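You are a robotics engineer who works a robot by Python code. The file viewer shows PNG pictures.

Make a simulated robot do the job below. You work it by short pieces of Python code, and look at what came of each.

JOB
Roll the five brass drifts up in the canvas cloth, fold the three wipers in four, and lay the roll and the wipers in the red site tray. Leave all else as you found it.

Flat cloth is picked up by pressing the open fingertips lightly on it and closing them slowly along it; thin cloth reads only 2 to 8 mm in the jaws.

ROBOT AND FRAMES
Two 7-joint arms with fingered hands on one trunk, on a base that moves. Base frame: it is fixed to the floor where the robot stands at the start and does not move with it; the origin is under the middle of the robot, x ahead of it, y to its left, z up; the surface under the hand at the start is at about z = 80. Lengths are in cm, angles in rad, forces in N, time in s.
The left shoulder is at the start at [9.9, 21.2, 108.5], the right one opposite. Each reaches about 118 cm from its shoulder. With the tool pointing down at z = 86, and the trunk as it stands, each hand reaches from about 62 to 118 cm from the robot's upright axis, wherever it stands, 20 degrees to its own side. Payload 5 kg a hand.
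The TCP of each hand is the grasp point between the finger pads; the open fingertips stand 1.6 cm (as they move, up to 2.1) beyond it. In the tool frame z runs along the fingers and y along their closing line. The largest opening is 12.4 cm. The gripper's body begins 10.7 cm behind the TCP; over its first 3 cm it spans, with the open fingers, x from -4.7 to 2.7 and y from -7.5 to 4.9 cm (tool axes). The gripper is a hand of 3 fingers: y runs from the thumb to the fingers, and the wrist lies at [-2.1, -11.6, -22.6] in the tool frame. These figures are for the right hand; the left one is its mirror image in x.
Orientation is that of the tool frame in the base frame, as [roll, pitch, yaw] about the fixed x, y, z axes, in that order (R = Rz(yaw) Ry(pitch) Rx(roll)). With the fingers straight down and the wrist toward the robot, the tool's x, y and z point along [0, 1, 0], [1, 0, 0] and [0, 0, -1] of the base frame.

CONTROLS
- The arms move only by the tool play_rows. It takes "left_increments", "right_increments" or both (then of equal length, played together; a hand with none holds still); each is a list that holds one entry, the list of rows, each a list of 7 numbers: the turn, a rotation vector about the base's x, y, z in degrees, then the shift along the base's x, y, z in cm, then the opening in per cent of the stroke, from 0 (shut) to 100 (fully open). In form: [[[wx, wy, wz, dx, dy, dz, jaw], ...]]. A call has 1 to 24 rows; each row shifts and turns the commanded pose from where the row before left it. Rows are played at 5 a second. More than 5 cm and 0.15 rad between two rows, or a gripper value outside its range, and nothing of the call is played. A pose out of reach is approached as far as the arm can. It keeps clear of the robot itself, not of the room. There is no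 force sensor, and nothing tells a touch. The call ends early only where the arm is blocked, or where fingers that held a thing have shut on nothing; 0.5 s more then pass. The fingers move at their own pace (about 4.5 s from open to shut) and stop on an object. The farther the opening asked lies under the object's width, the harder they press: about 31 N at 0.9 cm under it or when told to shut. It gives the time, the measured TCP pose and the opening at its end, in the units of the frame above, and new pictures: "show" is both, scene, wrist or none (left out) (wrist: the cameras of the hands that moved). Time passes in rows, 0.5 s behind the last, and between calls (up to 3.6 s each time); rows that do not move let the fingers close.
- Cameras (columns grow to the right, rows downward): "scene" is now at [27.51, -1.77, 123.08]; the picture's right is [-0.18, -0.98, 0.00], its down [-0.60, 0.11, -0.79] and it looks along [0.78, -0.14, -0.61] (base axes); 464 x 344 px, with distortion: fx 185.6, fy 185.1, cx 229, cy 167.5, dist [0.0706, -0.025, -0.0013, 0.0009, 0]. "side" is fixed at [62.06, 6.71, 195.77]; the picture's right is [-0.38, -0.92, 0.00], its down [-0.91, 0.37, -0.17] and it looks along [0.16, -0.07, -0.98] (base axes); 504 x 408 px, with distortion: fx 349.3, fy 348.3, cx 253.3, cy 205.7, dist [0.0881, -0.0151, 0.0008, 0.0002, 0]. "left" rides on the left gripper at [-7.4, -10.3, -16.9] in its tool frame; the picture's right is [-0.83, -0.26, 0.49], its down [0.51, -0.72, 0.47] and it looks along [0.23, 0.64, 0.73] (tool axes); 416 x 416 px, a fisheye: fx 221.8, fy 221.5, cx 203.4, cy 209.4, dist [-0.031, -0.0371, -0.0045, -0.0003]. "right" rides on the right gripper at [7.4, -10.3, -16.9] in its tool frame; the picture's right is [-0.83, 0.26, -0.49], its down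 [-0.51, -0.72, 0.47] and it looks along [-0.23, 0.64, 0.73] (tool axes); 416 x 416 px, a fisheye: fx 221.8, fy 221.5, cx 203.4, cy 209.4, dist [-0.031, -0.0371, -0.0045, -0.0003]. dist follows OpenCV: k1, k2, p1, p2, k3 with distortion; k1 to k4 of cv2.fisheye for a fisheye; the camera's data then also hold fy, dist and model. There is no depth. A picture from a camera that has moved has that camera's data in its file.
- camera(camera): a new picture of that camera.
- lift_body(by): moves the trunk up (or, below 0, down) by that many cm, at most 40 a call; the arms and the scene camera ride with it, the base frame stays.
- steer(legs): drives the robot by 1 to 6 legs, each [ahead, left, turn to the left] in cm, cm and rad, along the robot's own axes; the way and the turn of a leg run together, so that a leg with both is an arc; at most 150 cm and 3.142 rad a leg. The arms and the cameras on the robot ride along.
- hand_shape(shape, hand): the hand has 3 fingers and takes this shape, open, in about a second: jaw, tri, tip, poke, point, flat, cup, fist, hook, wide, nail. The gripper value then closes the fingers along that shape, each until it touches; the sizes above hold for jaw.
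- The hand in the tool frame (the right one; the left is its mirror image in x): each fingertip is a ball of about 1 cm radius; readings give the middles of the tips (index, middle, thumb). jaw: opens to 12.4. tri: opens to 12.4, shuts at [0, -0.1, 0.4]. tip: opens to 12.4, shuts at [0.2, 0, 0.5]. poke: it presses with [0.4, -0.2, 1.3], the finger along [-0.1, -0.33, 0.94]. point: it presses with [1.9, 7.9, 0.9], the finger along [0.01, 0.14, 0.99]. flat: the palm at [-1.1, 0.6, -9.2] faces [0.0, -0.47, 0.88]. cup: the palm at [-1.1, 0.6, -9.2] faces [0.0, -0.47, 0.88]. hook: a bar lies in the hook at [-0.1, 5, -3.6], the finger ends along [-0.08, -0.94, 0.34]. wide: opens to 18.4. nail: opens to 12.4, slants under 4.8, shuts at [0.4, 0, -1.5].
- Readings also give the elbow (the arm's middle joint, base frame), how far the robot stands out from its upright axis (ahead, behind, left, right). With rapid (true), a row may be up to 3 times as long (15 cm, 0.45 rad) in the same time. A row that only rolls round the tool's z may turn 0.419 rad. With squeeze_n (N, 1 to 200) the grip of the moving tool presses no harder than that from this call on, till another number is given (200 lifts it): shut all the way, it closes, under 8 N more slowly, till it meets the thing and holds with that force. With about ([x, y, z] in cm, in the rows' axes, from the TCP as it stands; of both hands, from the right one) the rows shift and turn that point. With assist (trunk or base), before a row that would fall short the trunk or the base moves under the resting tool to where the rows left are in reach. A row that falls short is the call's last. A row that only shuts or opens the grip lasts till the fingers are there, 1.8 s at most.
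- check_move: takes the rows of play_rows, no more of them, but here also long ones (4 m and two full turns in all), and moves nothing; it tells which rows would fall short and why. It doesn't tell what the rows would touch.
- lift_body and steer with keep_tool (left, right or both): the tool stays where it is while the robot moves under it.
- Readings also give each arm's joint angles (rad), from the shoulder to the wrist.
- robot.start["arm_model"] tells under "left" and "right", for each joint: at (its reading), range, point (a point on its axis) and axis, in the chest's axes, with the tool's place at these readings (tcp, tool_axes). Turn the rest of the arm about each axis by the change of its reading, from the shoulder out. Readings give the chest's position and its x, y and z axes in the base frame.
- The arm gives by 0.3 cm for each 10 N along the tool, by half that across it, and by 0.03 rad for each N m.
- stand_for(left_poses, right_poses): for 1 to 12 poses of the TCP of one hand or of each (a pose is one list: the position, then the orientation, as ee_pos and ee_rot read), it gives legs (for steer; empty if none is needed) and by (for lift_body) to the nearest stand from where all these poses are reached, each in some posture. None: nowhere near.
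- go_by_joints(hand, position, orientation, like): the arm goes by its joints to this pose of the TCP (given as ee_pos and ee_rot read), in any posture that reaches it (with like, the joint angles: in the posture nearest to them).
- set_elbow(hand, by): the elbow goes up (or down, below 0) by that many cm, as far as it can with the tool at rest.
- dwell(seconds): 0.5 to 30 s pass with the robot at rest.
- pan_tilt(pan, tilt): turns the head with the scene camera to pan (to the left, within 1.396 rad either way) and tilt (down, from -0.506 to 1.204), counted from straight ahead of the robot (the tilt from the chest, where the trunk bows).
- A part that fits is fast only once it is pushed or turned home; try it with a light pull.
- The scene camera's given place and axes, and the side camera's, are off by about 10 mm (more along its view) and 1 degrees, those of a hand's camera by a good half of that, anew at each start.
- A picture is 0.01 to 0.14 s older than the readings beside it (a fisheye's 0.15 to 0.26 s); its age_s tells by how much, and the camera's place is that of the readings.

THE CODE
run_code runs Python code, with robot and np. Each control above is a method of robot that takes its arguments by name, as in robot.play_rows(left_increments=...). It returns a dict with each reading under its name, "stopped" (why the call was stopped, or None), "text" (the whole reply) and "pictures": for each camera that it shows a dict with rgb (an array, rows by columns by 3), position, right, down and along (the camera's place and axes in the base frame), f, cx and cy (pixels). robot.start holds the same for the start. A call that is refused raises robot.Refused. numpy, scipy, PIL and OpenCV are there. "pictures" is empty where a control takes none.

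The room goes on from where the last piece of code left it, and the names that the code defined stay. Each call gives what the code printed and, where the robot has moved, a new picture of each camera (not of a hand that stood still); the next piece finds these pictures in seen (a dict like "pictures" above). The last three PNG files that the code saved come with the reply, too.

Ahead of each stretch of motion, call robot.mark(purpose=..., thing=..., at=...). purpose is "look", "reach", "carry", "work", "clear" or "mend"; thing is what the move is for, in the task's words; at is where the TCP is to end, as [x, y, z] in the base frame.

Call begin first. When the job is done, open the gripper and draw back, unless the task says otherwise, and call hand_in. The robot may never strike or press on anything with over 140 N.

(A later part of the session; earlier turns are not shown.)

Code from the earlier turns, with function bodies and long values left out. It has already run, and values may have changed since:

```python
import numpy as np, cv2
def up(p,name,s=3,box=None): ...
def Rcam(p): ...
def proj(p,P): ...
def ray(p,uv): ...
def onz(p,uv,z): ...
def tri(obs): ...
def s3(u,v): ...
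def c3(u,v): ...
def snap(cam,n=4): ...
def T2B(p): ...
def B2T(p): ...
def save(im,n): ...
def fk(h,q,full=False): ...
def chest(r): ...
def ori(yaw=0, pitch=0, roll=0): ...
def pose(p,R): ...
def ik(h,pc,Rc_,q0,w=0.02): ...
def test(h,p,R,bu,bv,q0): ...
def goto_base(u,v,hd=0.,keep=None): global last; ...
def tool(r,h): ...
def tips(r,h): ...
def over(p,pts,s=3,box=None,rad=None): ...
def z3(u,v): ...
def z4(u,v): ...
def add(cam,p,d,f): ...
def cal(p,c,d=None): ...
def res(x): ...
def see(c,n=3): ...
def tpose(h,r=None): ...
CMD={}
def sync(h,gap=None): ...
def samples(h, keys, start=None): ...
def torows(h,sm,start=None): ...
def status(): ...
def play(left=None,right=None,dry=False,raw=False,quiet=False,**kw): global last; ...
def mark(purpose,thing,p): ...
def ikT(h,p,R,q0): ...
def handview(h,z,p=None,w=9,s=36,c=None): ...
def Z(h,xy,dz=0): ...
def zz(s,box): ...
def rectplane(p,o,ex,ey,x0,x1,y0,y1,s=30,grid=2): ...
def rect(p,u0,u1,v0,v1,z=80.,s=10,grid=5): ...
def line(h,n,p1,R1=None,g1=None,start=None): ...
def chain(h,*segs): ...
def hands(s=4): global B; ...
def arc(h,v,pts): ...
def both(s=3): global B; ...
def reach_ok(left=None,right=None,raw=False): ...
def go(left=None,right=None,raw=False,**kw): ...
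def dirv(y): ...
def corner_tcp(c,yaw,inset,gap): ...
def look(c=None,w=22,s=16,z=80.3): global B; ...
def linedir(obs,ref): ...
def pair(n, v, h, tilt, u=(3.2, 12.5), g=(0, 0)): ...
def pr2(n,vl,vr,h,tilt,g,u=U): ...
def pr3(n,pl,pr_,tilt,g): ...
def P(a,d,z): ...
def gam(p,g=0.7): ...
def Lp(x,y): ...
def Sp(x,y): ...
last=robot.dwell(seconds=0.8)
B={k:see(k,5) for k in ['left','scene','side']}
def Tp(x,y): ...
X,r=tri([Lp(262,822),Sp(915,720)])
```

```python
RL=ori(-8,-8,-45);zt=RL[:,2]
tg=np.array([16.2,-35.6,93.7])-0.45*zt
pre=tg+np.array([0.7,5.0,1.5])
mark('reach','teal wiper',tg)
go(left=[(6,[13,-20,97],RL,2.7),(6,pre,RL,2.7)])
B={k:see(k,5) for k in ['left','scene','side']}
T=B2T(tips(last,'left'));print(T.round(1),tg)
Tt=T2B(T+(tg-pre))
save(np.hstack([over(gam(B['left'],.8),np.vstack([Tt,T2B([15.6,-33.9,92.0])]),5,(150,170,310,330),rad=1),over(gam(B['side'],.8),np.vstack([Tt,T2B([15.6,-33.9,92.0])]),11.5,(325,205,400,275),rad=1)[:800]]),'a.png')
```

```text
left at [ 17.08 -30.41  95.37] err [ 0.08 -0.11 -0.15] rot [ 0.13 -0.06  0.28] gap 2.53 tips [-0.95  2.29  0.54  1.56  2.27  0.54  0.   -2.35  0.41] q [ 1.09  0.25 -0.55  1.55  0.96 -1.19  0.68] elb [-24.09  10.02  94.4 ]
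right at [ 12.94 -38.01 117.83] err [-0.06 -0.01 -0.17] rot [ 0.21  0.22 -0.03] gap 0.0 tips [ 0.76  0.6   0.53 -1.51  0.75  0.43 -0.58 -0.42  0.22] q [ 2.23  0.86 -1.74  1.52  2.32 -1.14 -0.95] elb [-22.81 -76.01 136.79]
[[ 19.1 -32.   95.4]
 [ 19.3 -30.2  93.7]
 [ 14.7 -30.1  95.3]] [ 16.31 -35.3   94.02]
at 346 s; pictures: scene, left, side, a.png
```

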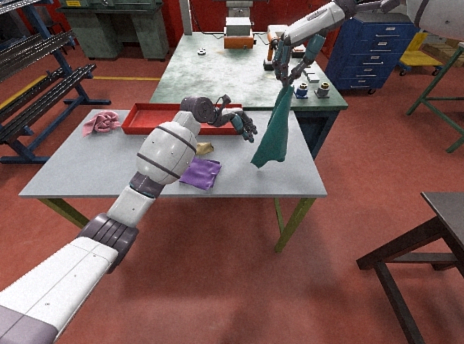

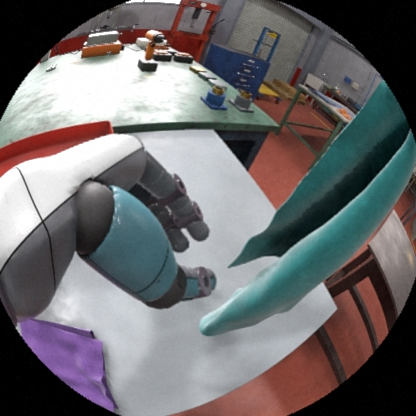

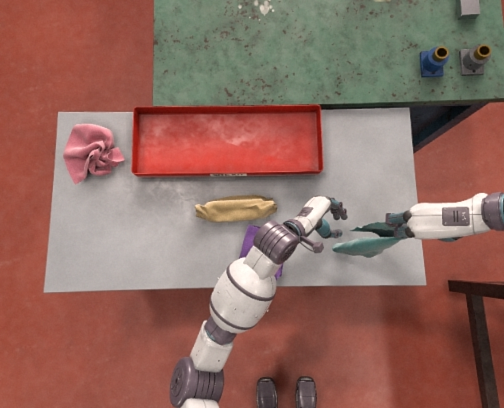

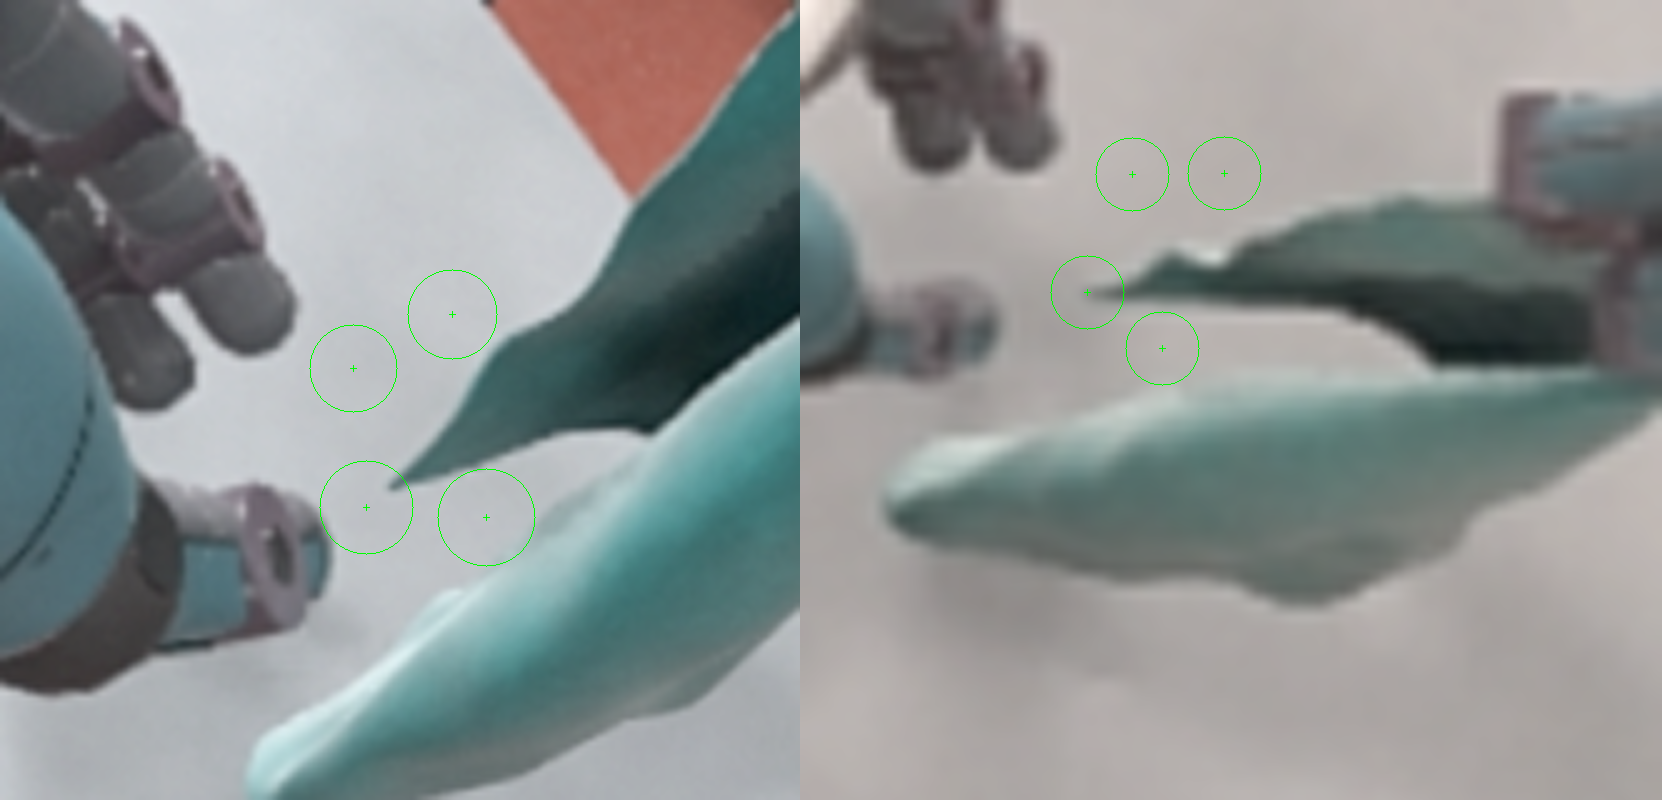

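```python
X,r=tri([(B['left'],(150+390.5/5-.5,170+488.5/5-.5)),Tp(176,423)]);c2=B2T(X);print(c2.round(2),r)
tg=c2+np.array([0.6,-1.7,1.7])-0.45*zt
go(left=[(5,tg,RL,2.7),(1,None,None,2.7),(7,None,None,0)],squeeze_n=200)
B={k:see(k,5) for k in ['left','scene','side']}
save(np.hstack([over(gam(B['left'],.8),[],5,(150,170,310,330)),over(gam(B['side'],.8),[],11.5,(325,205,400,275))[:800]]),'a.png')
```

```text
[ 15.36 -33.44  93.96] [0.06 0.06]
left at [ 16.12 -34.93  95.81] err [ 0.06 -0.1  -0.17] rot [ 0.17 -0.19  0.46] gap 0.0 tips [-0.81  0.33  0.49  1.43  0.22  0.51  0.24 -0.51  0.34] q [ 1.13  0.23 -0.65  1.56  0.93 -1.15  0.78] elb [-22.89   9.07  95.31]
right at [ 12.91 -38.04 117.83] err [-0.09 -0.04 -0.17] rot [ 0.21  0.22 -0.03] gap 0.0 tips [ 0.76  0.6   0.53 -1.51  0.75  0.43 -0.58 -0.42  0.22] q [ 2.23  0.86 -1.74  1.52  2.32 -1.14 -0.95] elb [-22.81 -76.02 136.67]
at 350 s; pictures: scene, left, side, a.png
```

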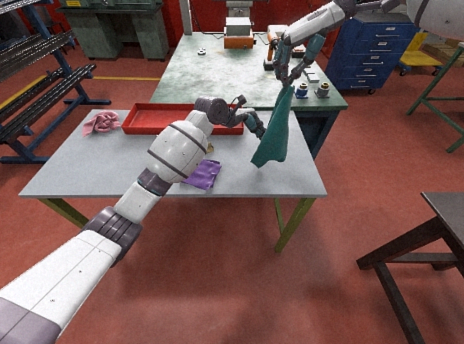

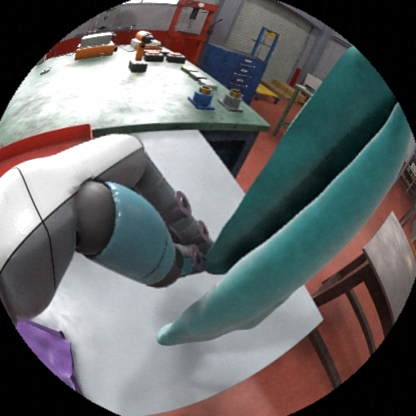

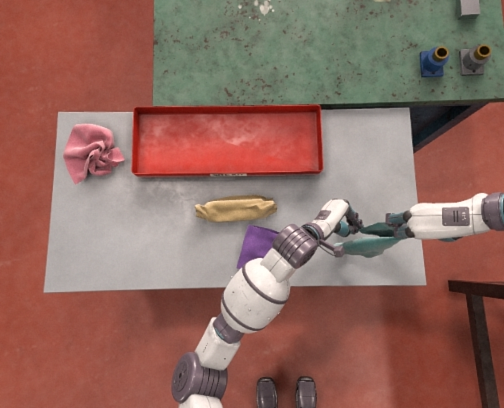

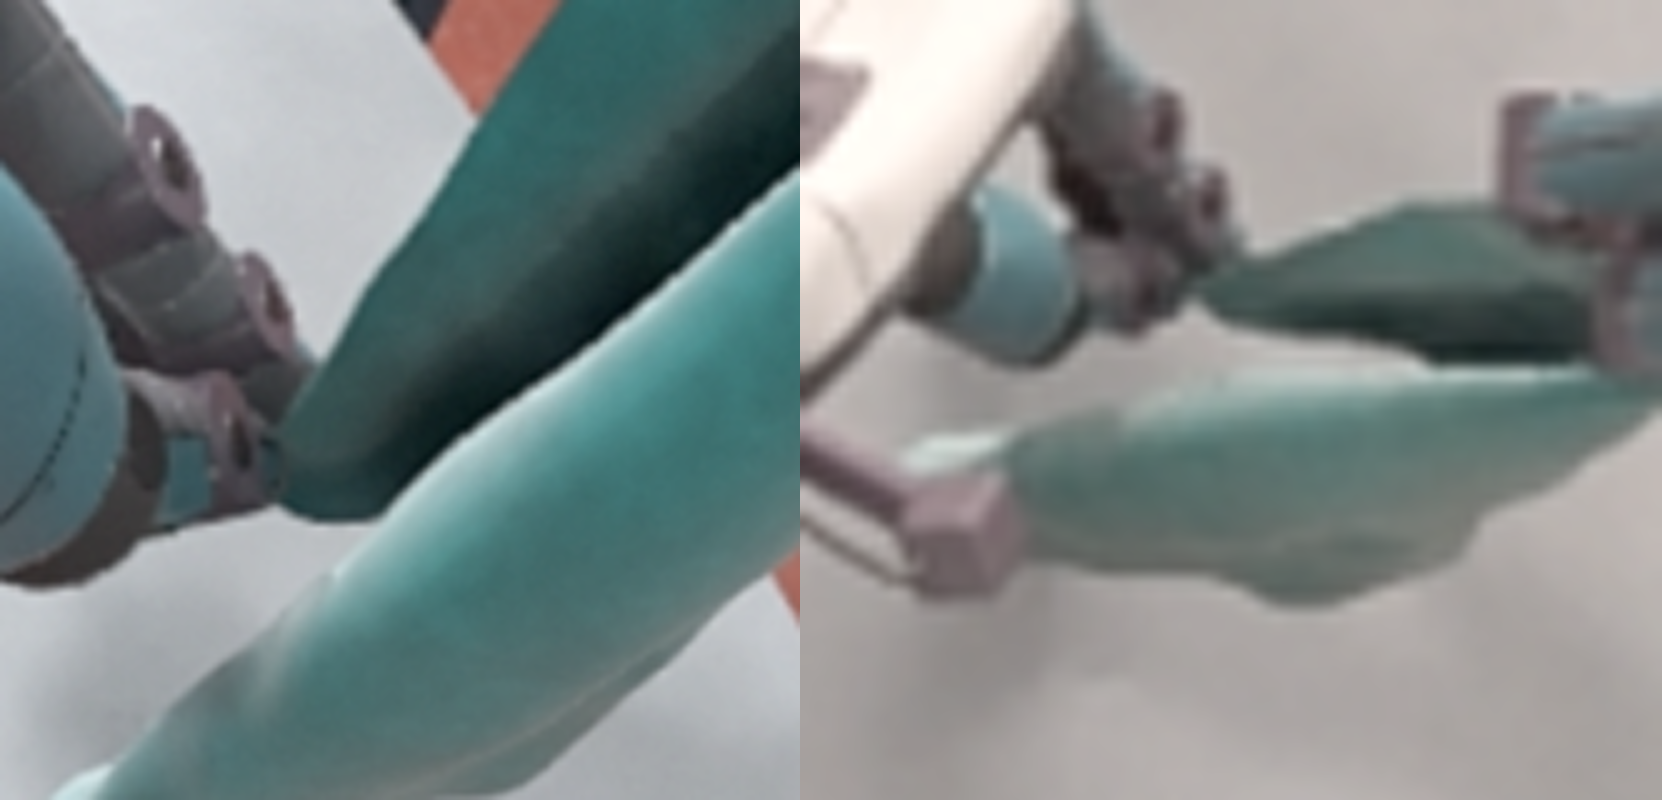

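```python
tg=np.array([16.4,-36.1,93.5])-0.45*zt
mark('mend','teal wiper',tg)
go(left=[(5,None,None,2.7),(4,tg,RL,2.7)])
B={k:see(k,5) for k in ['left','scene','side']}
T=tips(last,'left')
save(np.hstack([over(gam(B['left'],.8),T,5,(150,170,310,330),rad=1),over(gam(B['side'],.8),T,11.5,(325,205,400,275),rad=1)[:800]]),'a.png')
save(over(gam(B['scene'],.7),T,14,(235,110,295,170),rad=1),'b.png')
```

```text
left at [ 16.58 -35.86  93.74] err [ 0.08 -0.07 -0.08] rot [ 0.11 -0.18  0.4 ] gap 2.64 tips [-0.77  2.35  0.51  1.53  2.29  0.48 -0.04 -2.51  0.45] q [ 1.12  0.21 -0.66  1.52  0.92 -1.11  0.75] elb [-23.19   8.22  94.79]
right at [ 12.91 -38.03 117.84] err [-0.09 -0.03 -0.16] rot [ 0.21  0.22 -0.03] gap 0.0 tips [ 0.76  0.6   0.53 -1.51  0.75  0.43 -0.58 -0.42  0.22] q [ 2.23  0.86 -1.74  1.52  2.32 -1.14 -0.95] elb [-22.81 -76.02 136.67]
at 354 s; pictures: scene, left, side, a.png, b.png
```

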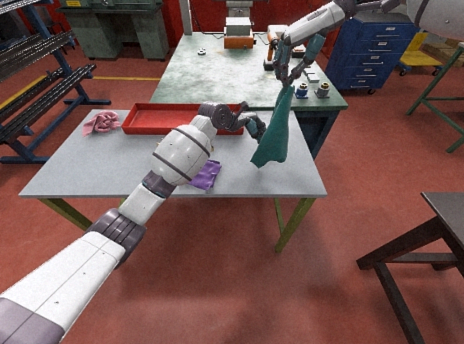

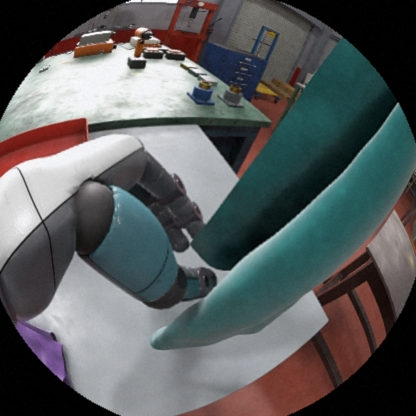

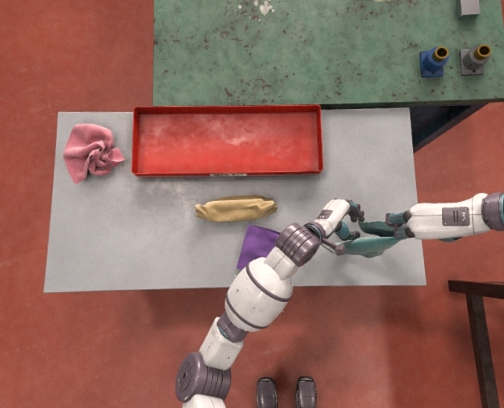

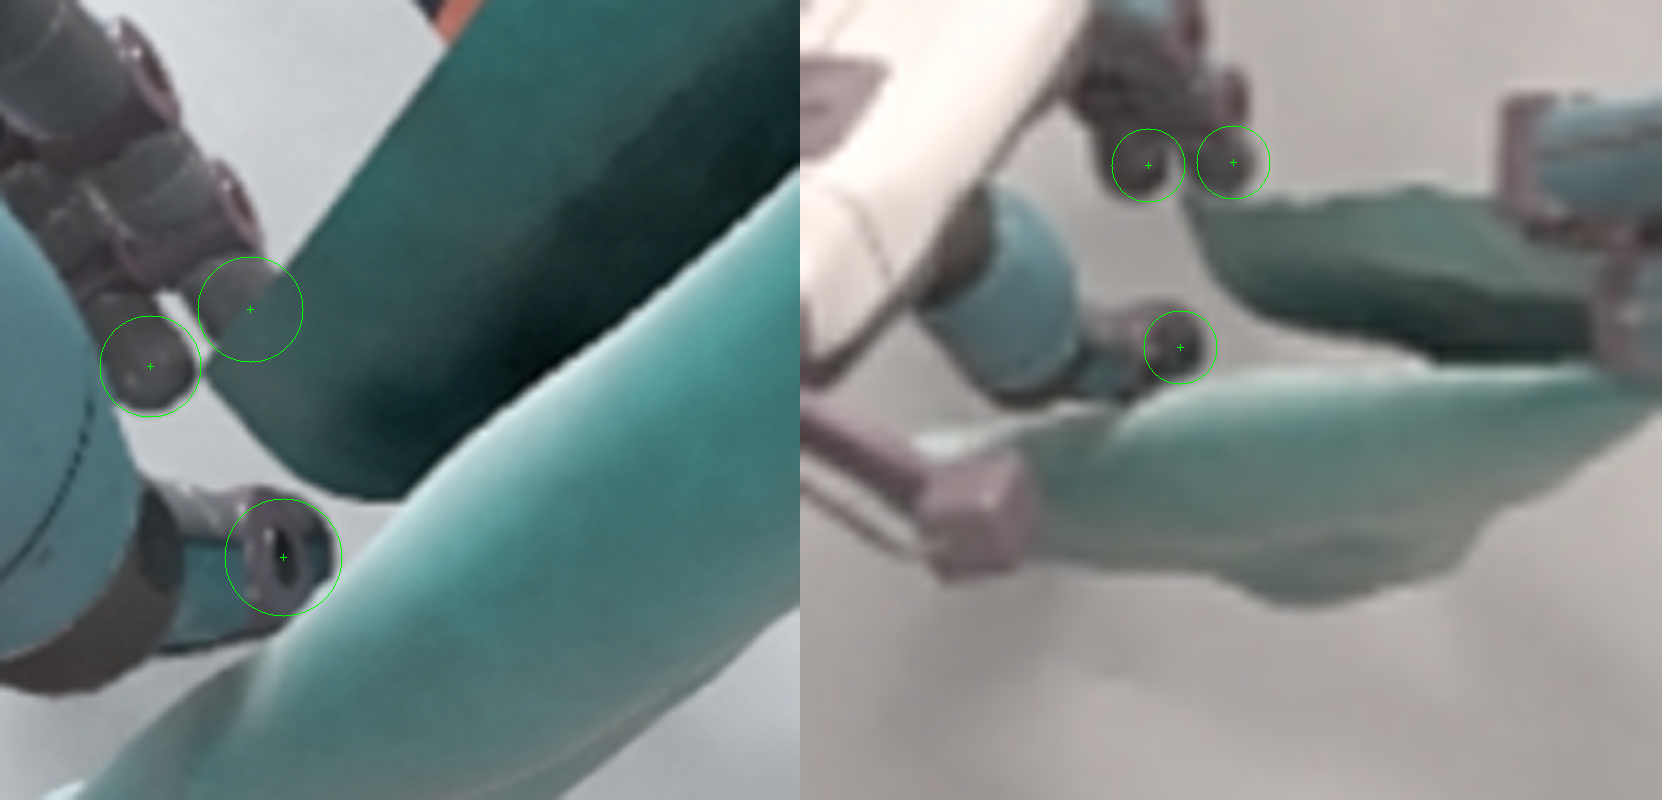

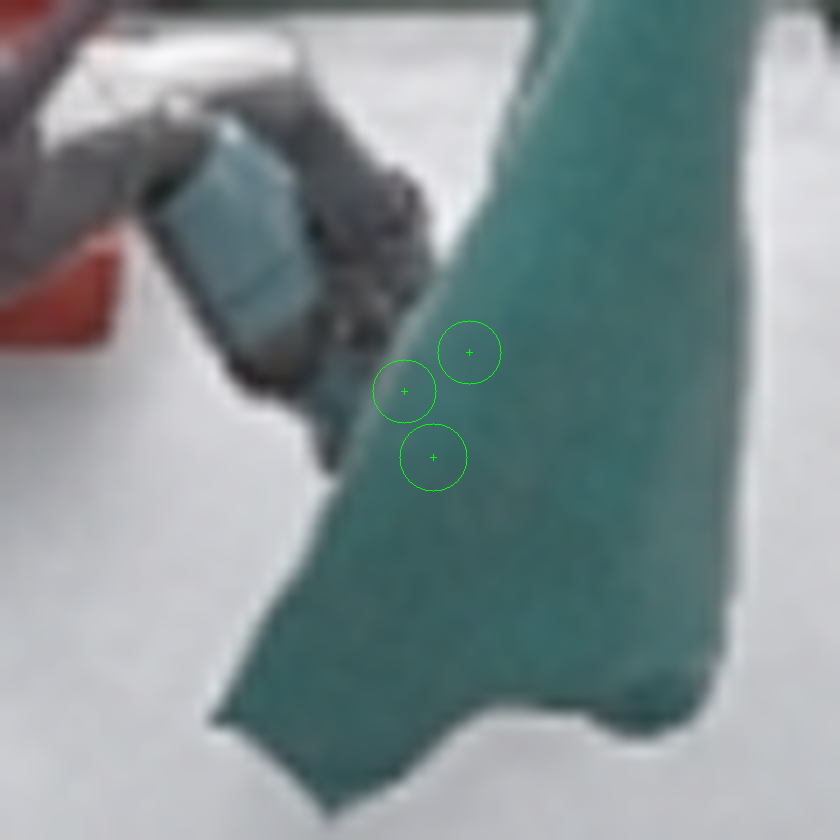

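```python
def onsph(p,uv,c,r):
    o=B2T(p['position']);d=B2T(np.asarray(p['position'])+ray(p,uv)[0])-o
    b=d@(o-c);q=b*b-((o-c)@(o-c)-r*r);t=-b+np.sqrt(q);return o+t*d
C0=tpose('right')[0]
def L5(x,y): return (150+(x+.5)/5-.5,170+(y+.5)/5-.5)
def T11(x,y): return (325+(x-800+.5)/11.5-.5,205+(y+.5)/11.5-.5)
print('corner',onsph(B['left'],L5(204,372),C0,26.6).round(2),onsph(B['side'],T11(1181,200),C0,26.6).round(2))
for xy,r in [((250,425),26.6),((300,472),26.7),((350,497),26.8),((400,500),27.0)]: print(onsph(B['left'],L5(*xy),C0,r).round(2))
for xy,r in [((1200,245),26.6),((1225,290),26.7),((1270,322),26.9),((1340,340),27.2)]: print('top',onsph(B['side'],T11(*xy),C0,r).round(2))
print(B2T(T).round(2))
save(np.hstack([over(gam(B['left'],.6),[],10,(170,205,250,290)),over(gam(B['side'],.6),[],24,(345,210,380,246))[:850]]),'a.png')
```

```text
corner [ 18.5  -36.71  91.87] [ 17.96 -36.5   91.77]
[ 17.24 -37.21  91.61]
[ 16.05 -37.84  91.33]
[ 15.24 -38.66  91.15]
[ 14.83 -39.75  90.96]
top [ 16.82 -36.96  91.55]
top [ 15.67 -37.59  91.29]
top [ 14.86 -38.75  91.02]
top [ 14.38 -40.55  90.8 ]
[[ 18.67 -37.29  93.7 ]
 [ 18.84 -35.64  92.1 ]
 [ 14.05 -35.62  93.69]]
at 354 s; pictures: a.png
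```

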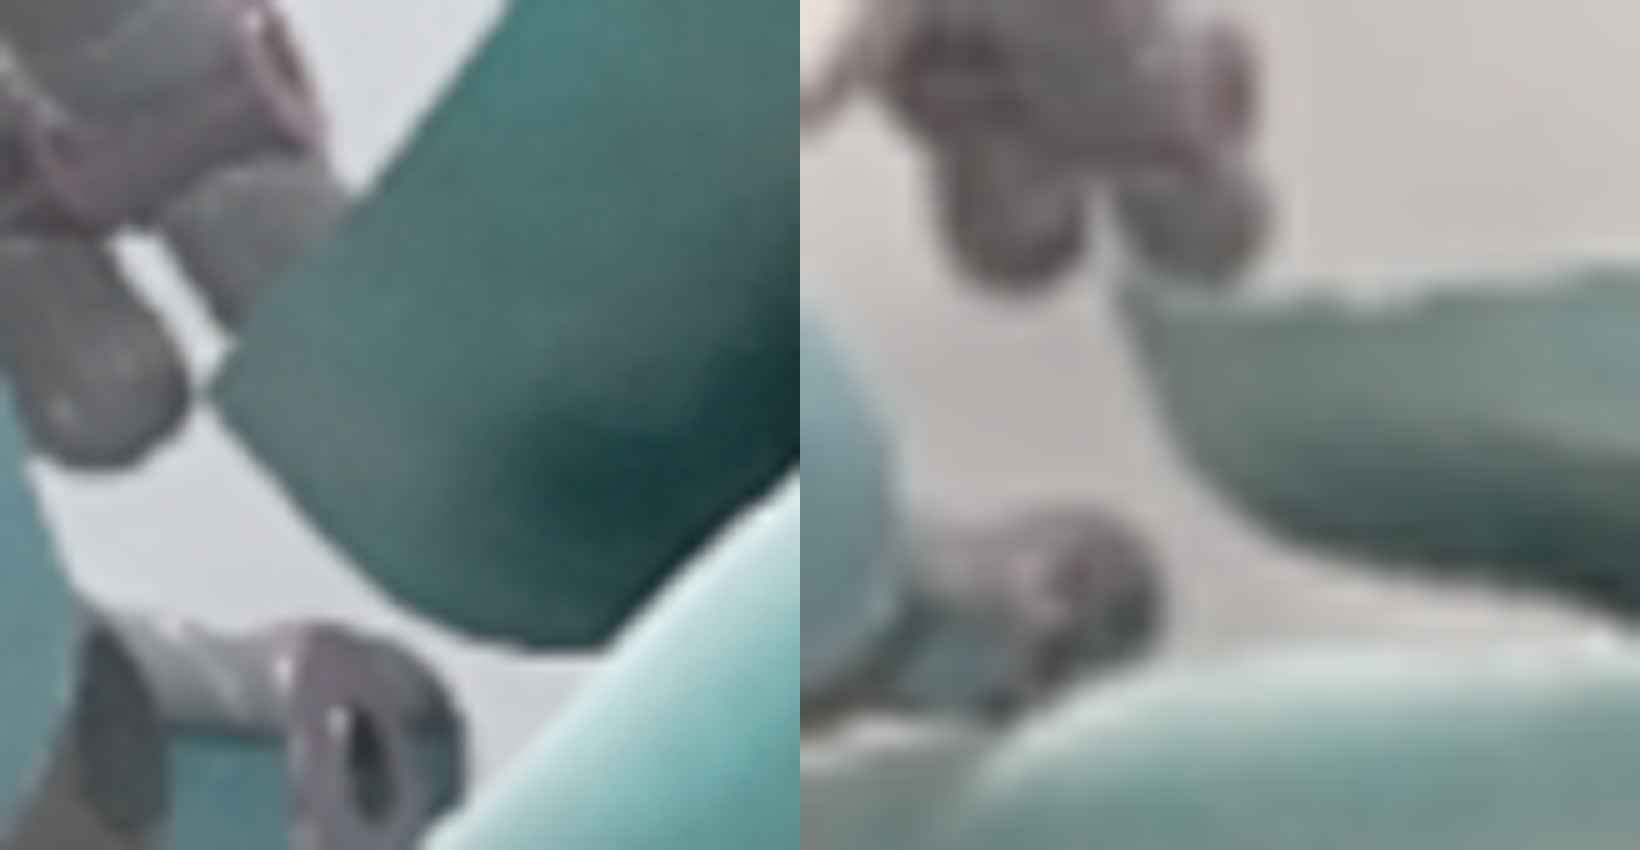

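```python
RL=ori(-45,-4,-45);zt=RL[:,2]
tg=np.array([16.4,-37.7,93.2])-0.45*zt
mark('reach','teal wiper',tg)
go(left=[(4,[17.3,-36.3,93.7],ori(-24,-6,-45),4.2),(4,tg,RL,3.4)])
B={k:see(k,5) for k in ['left','scene','side']}
T=tips(last,'left');print(B2T(T).round(2))
save(np.hstack([over(gam(B['left'],.7),T,5,(150,170,310,330),rad=1),over(gam(B['side'],.7),T,11.5,(325,195,400,265),rad=1)[:800]]),'a.png')
```

```text
left at [ 16.66 -37.63  93.37] err [ 0.01 -0.13 -0.15] rot [-0.11  0.1   0.29] gap 3.34 tips [-0.78  2.7   0.48  1.57  2.72  0.48  0.01 -2.75  0.43] q [ 1.31  0.09 -0.66  1.06  1.4  -1.33 -0.02] elb [-16.66   2.31 101.5 ]
right at [ 12.94 -38.06 117.78] err [-0.06 -0.06 -0.22] rot [ 0.21  0.22 -0.03] gap 0.0 tips [ 0.76  0.6   0.53 -1.51  0.75  0.43 -0.58 -0.42  0.22] q [ 2.23  0.86 -1.74  1.52  2.32 -1.14 -0.95] elb [-22.81 -76.02 136.67]
[[ 17.83 -40.23  93.45]
 [ 19.01 -39.06  91.79]
 [ 14.58 -35.79  93.2 ]]
at 356 s; pictures: scene, left, side, a.png
```

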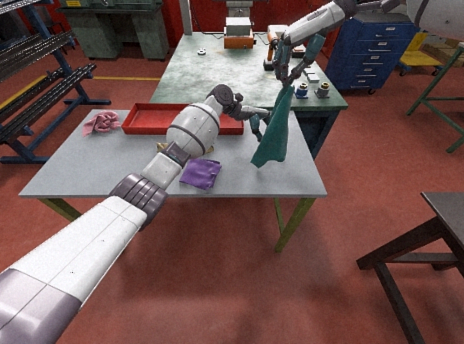

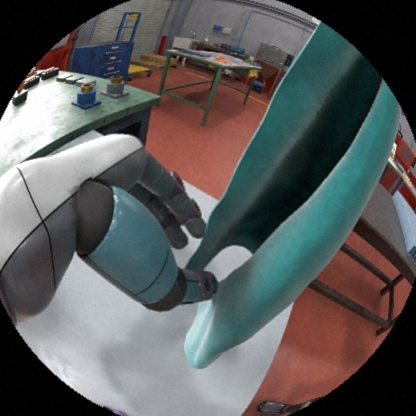

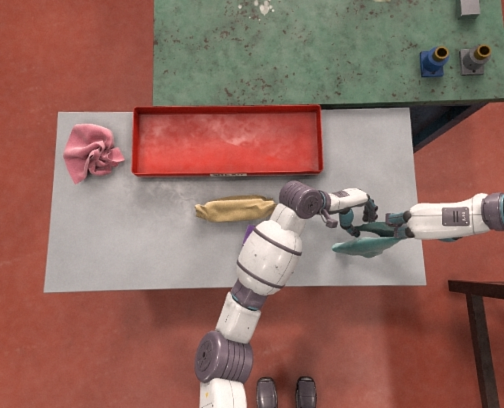

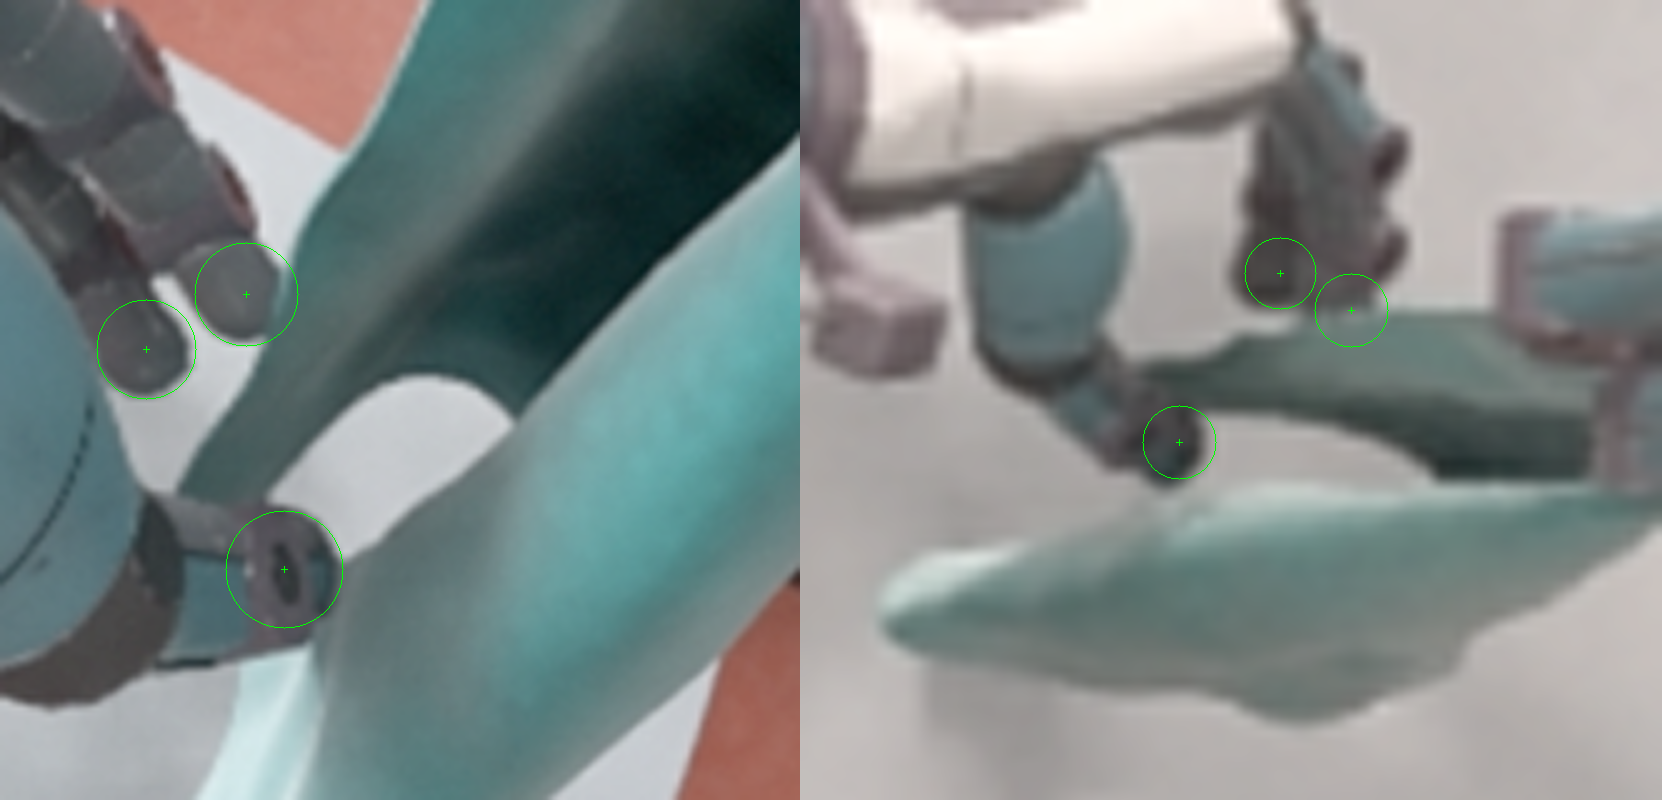

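```python
RL=ori(-20,-5,-45);zt=RL[:,2]
tg=np.array([16.2,-36.5,93.4])-0.45*zt
go(left=[(4,tg,RL,3.2),(8,None,None,0)],squeeze_n=200)
B={k:see(k,5) for k in ['left','scene','side']}
T=tips(last,'left');print(B2T(T).round(2))
save(np.hstack([over(gam(B['left'],.7),[],5,(150,170,310,330)),over(gam(B['side'],.7),[],11.5,(325,195,400,265))[:800]]),'a.png')
```

```text
left at [ 16.37 -36.26  93.6 ] err [ 0.03 -0.04 -0.12] rot [-0.06 -0.22  0.38] gap 0.0 tips [-0.95  0.74  0.63  1.07  0.52  0.6  -0.1  -0.68  0.52] q [ 1.16  0.21 -0.67  1.43  1.1  -1.11  0.51] elb [-21.71   8.03  96.3 ]
right at [ 12.9  -38.04 117.82] err [-0.1  -0.04 -0.18] rot [ 0.21  0.22 -0.03] gap 0.0 tips [ 0.76  0.6   0.53 -1.51  0.75  0.43 -0.58 -0.42  0.22] q [ 2.23  0.86 -1.74  1.52  2.32 -1.14 -0.96] elb [-22.8 -76.  136.8]
[[ 16.62 -37.58  93.78]
 [ 16.92 -36.13  92.39]
 [ 15.56 -36.39  93.34]]
at 361 s; pictures: scene, left, side, a.png
```

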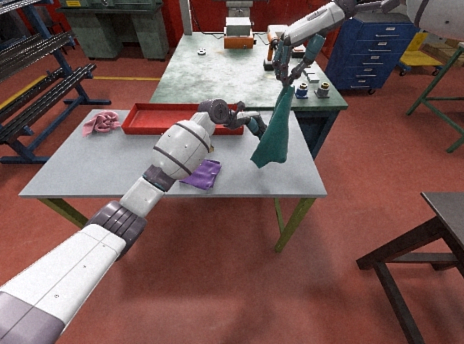

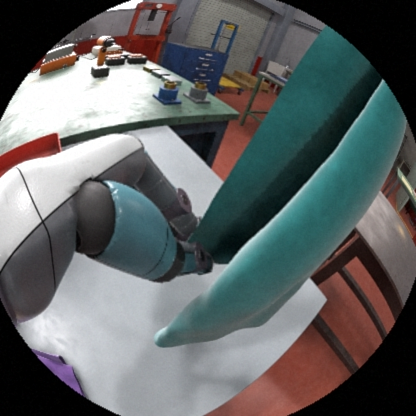

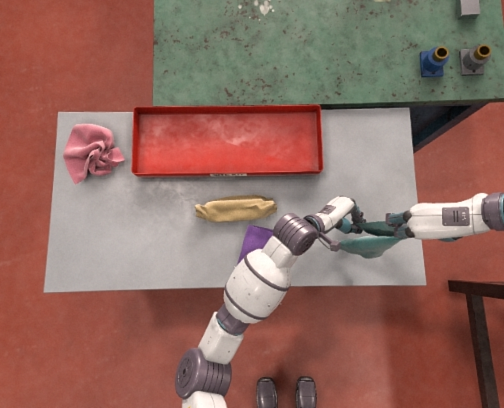

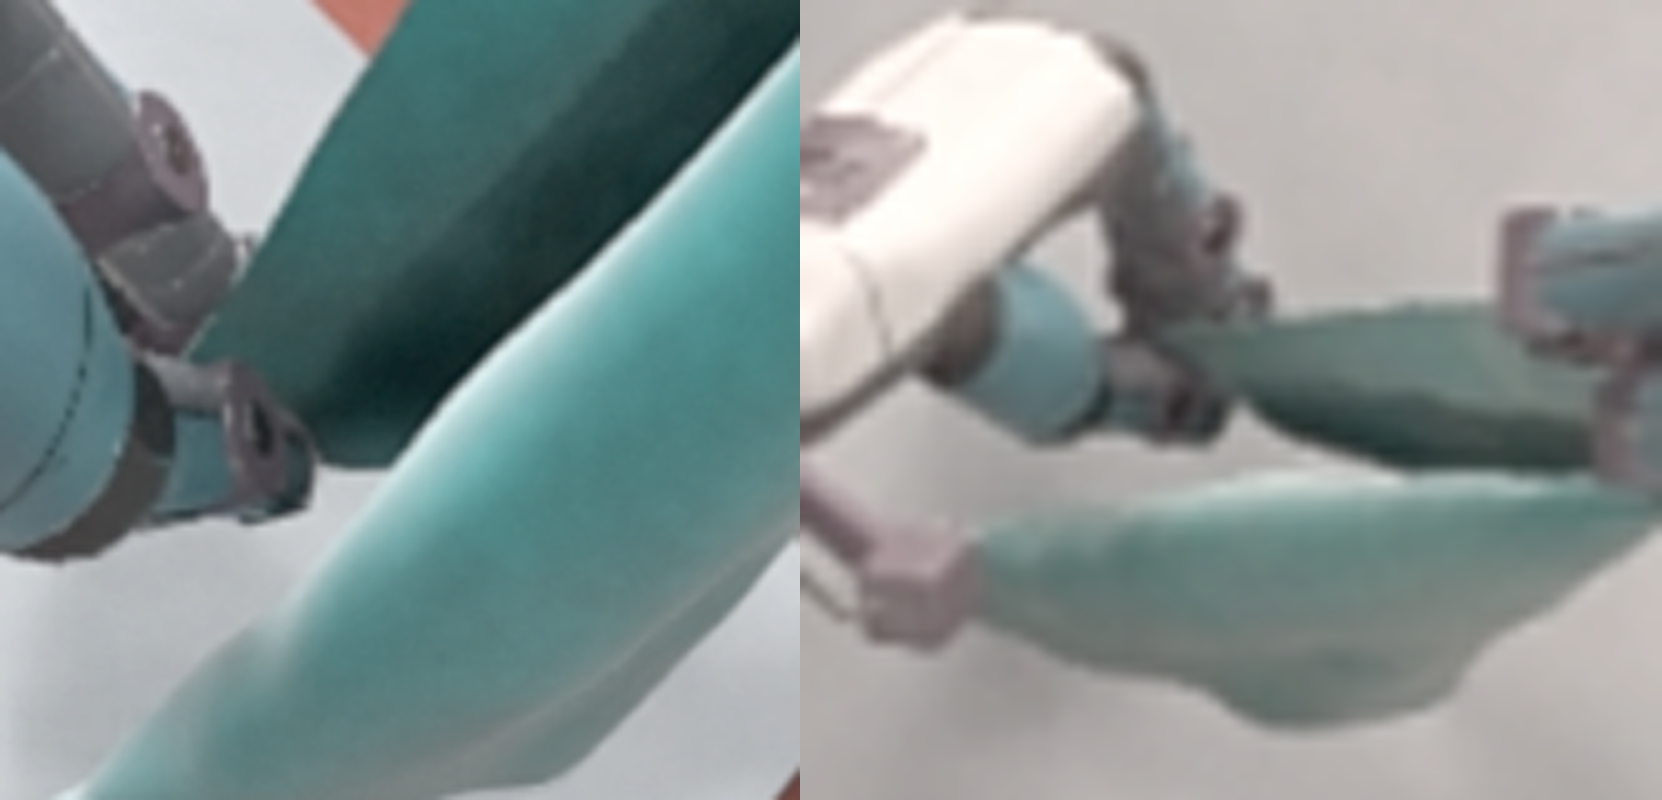

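```python
L=[(7,[15,-26.5,100.5],ori(-10,0,-28),0),(11,[6,-25.3,113],ori(0,10,5),0)]
R_=[(7,[12,-43,116.5],ori(50,8,0),0),(11,[6,-48.8,113],ori(0,18,0),0)]
sm=play(left=L,right=R_,dry=True)
print([round(np.linalg.norm(a[0]-b[0]),1) for a,b in zip(sm['left'],sm['right'])])
def campos(h,p,R): return p+R@np.array([7.4 if h=='right' else -7.4,-10.3,-16.9])
print([round(np.linalg.norm(campos('left',a[0],a[1])-campos('right',b[0],b[1])),1) for a,b in zip(sm['left'],sm['right'])])
```

```text
left 18 rows, max step 2.35 0.058
right 18 rows, max step 1.11 0.09
every row is in reach
left fingertips at the last pose, as now bent (base frame): [[55.3, -12.9, 112.3], [55.8, -10.8, 112.5], [54.3, -11.6, 112.3]]
right fingertips at the last pose, as now bent (base frame): [[47.2, -33.2, 112.5], [46.5, -35.3, 112.7], [45.8, -33.9, 112.5]]
[np.float64(24.3), np.float64(23.8), np.float64(23.3), np.float64(23.0), np.float64(23.1), np.float64(23.2), np.float64(23.2), np.float64(22.8), np.float64(22.5), np.float64(22.2), np.float64(22.0), np.float64(22.0), np.float64(22.2), np.float64(22.5), np.float64(22.8), np.float64(23.2), np.float64(23.4), np.float64(23.5)]
[np.float64(31.6), np.float64(31.0), np.float64(30.7), np.float64(30.6), np.float64(30.4), np.float64(29.8), np.float64(28.5), np.float64(26.7), np.float64(24.8), np.float64(22.9), np.float64(21.0), np.float64(19.1), np.float64(17.2), np.float64(15.4), np.float64(13.6), np.float64(11.8), np.float64(9.9), np.float64(7.8)]
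at 361 s; pictures: scene, side
```

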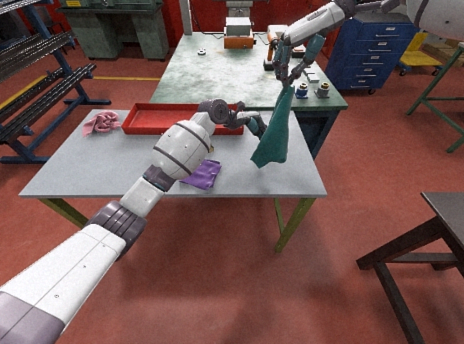

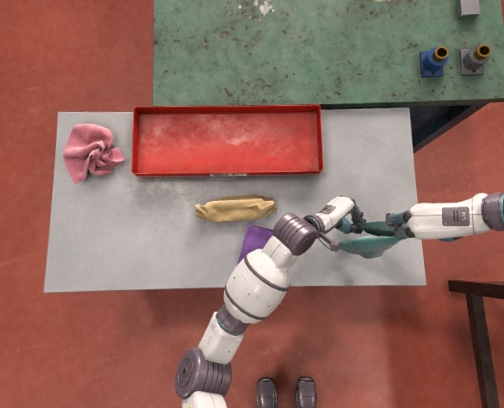

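```python
L=[(7,[15,-26.5,100.5],ori(-10,0,-28),0),(11,[6,-25.3,113],ori(0,12,2),0)]
R_=[(7,[12,-43,116.5],ori(50,8,0),0),(11,[6,-48.8,113],ori(5,15,0),0)]
mark('work','teal wiper',[6,-48.8,113])
go(left=L,right=R_)
B={k:see(k,4) for k in ['left','right','scene','side']}
save(np.hstack([over(gam(B['left']),[],2.4,(90,90,416,416)),over(gam(B['right']),[],2.4,(0,90,326,416))]),'a.png')
save(over(gam(B['scene']),[],6,(200,60,350,210)),'b.png')
```

```text
left at [  5.96 -25.52 112.88] err [-0.04 -0.22 -0.12] rot [ 0.12 -0.41  0.07] gap 0.0 tips [-1.03  0.87  0.62  1.06  0.35  0.52 -0.24 -0.75  0.55] q [ 1.49  0.33 -0.96  2.1   0.39 -1.95  1.06] elb [-14.62  12.97 108.73]
right at [  5.95 -48.75 112.87] err [-0.05  0.05 -0.13] rot [0.23 0.03 0.07] gap 0.0 tips [ 0.72  0.71  0.46 -1.55  0.77  0.55 -0.24 -0.43  0.2 ] q [ 2.49  1.24 -2.08  2.25  0.86 -0.96  1.19] elb [-38.83 -86.46 136.09]
at 367 s; pictures: scene, right, left, side, a.png, b.png
```

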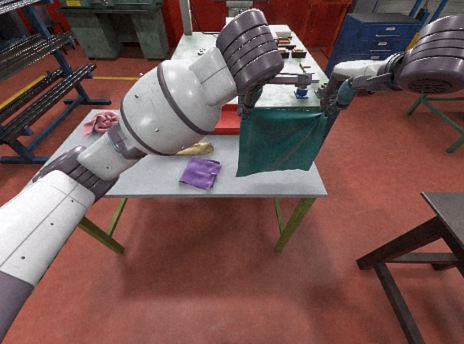

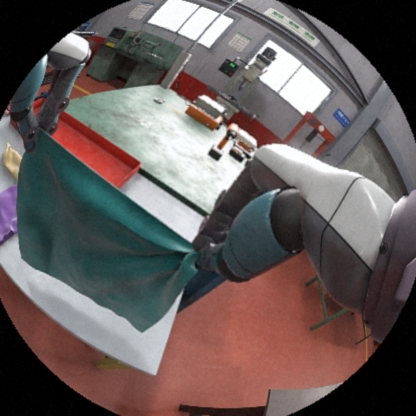

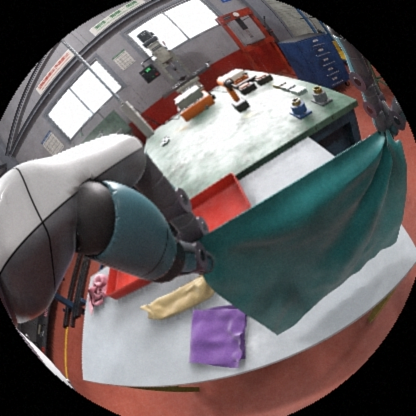

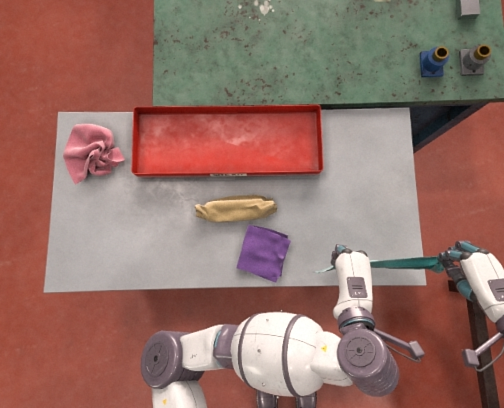

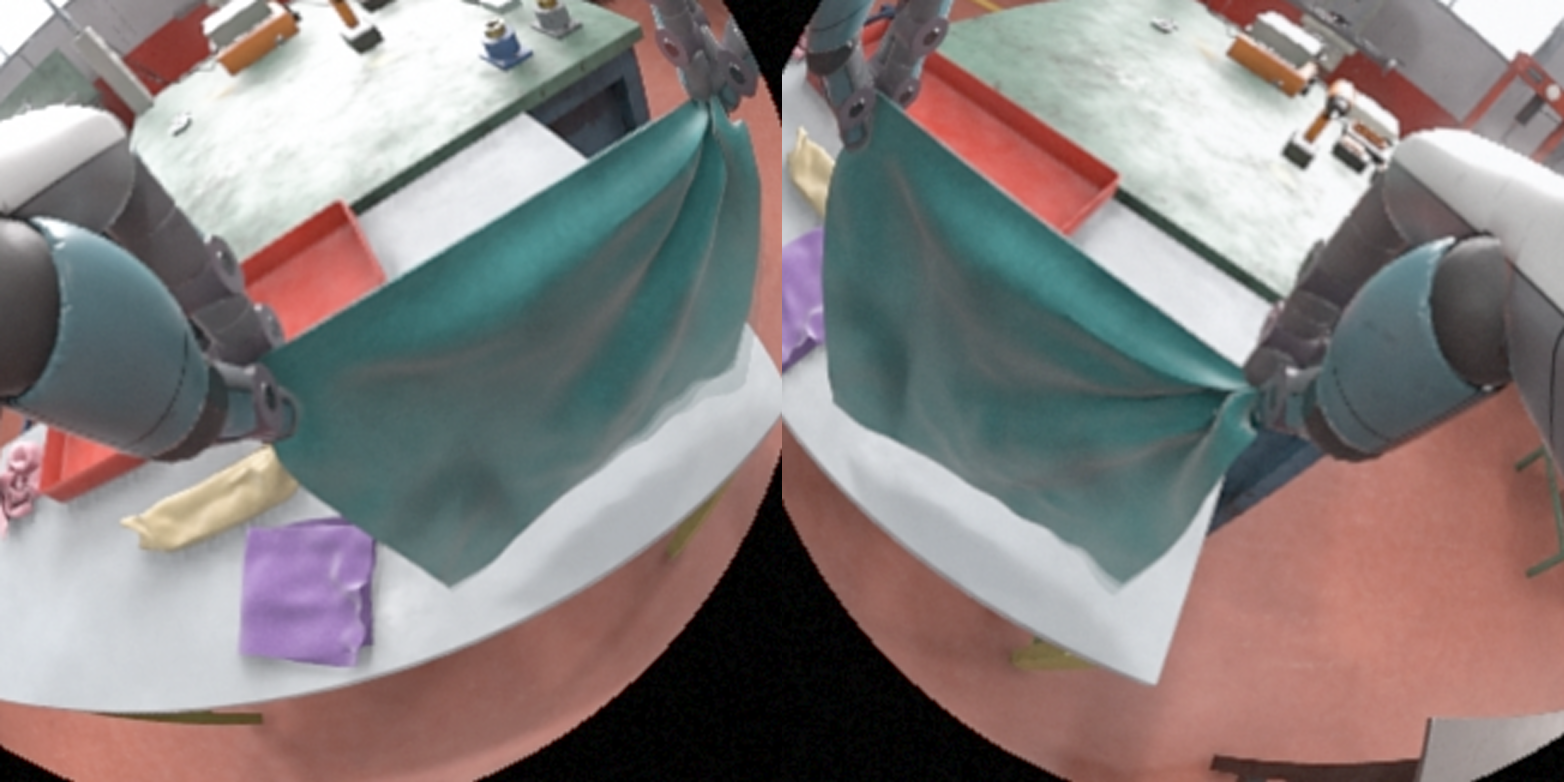

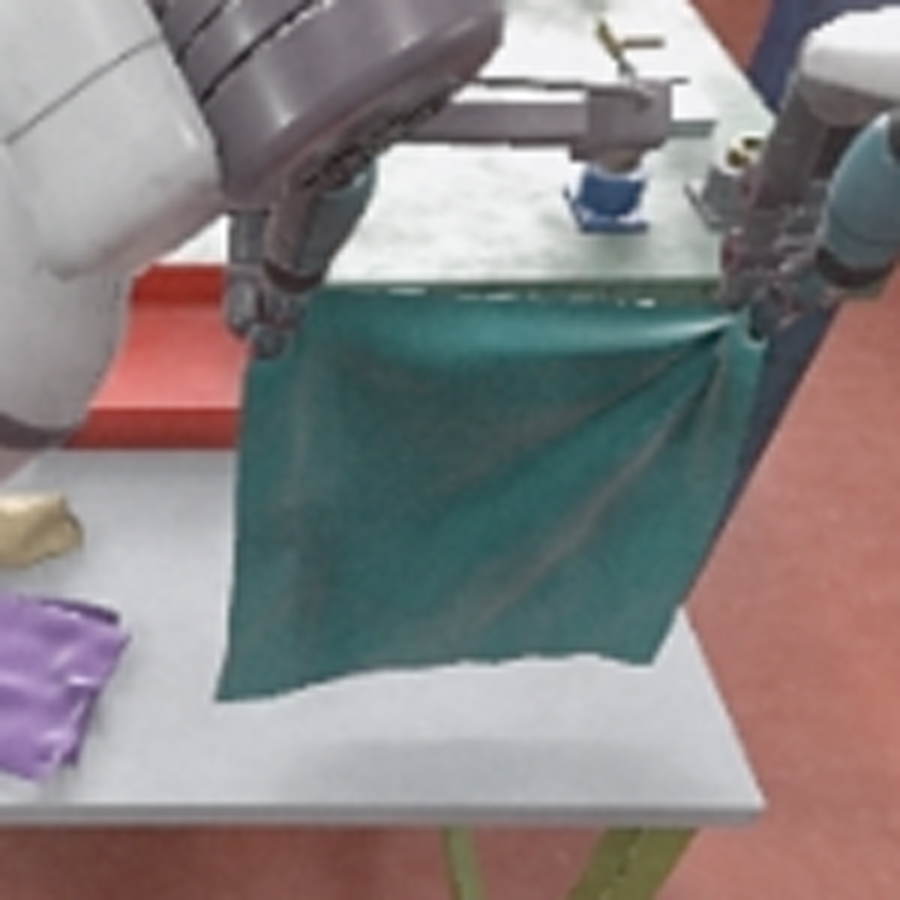

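```python
B={k:see(k,4) for k in ['left','right','scene']}
save(np.hstack([over(gam(B['left']),[],2.4,(90,90,416,416)),over(gam(B['right']),[],2.4,(0,90,326,416))]),'a.png')
save(np.hstack([over(gam(B['scene']),[],8,(228,90,338,190)),over(gam(B['right']),[],8,(150,215,250,315))]),'b.png')
```

```text
at 367 s; pictures: a.png, b.png
```

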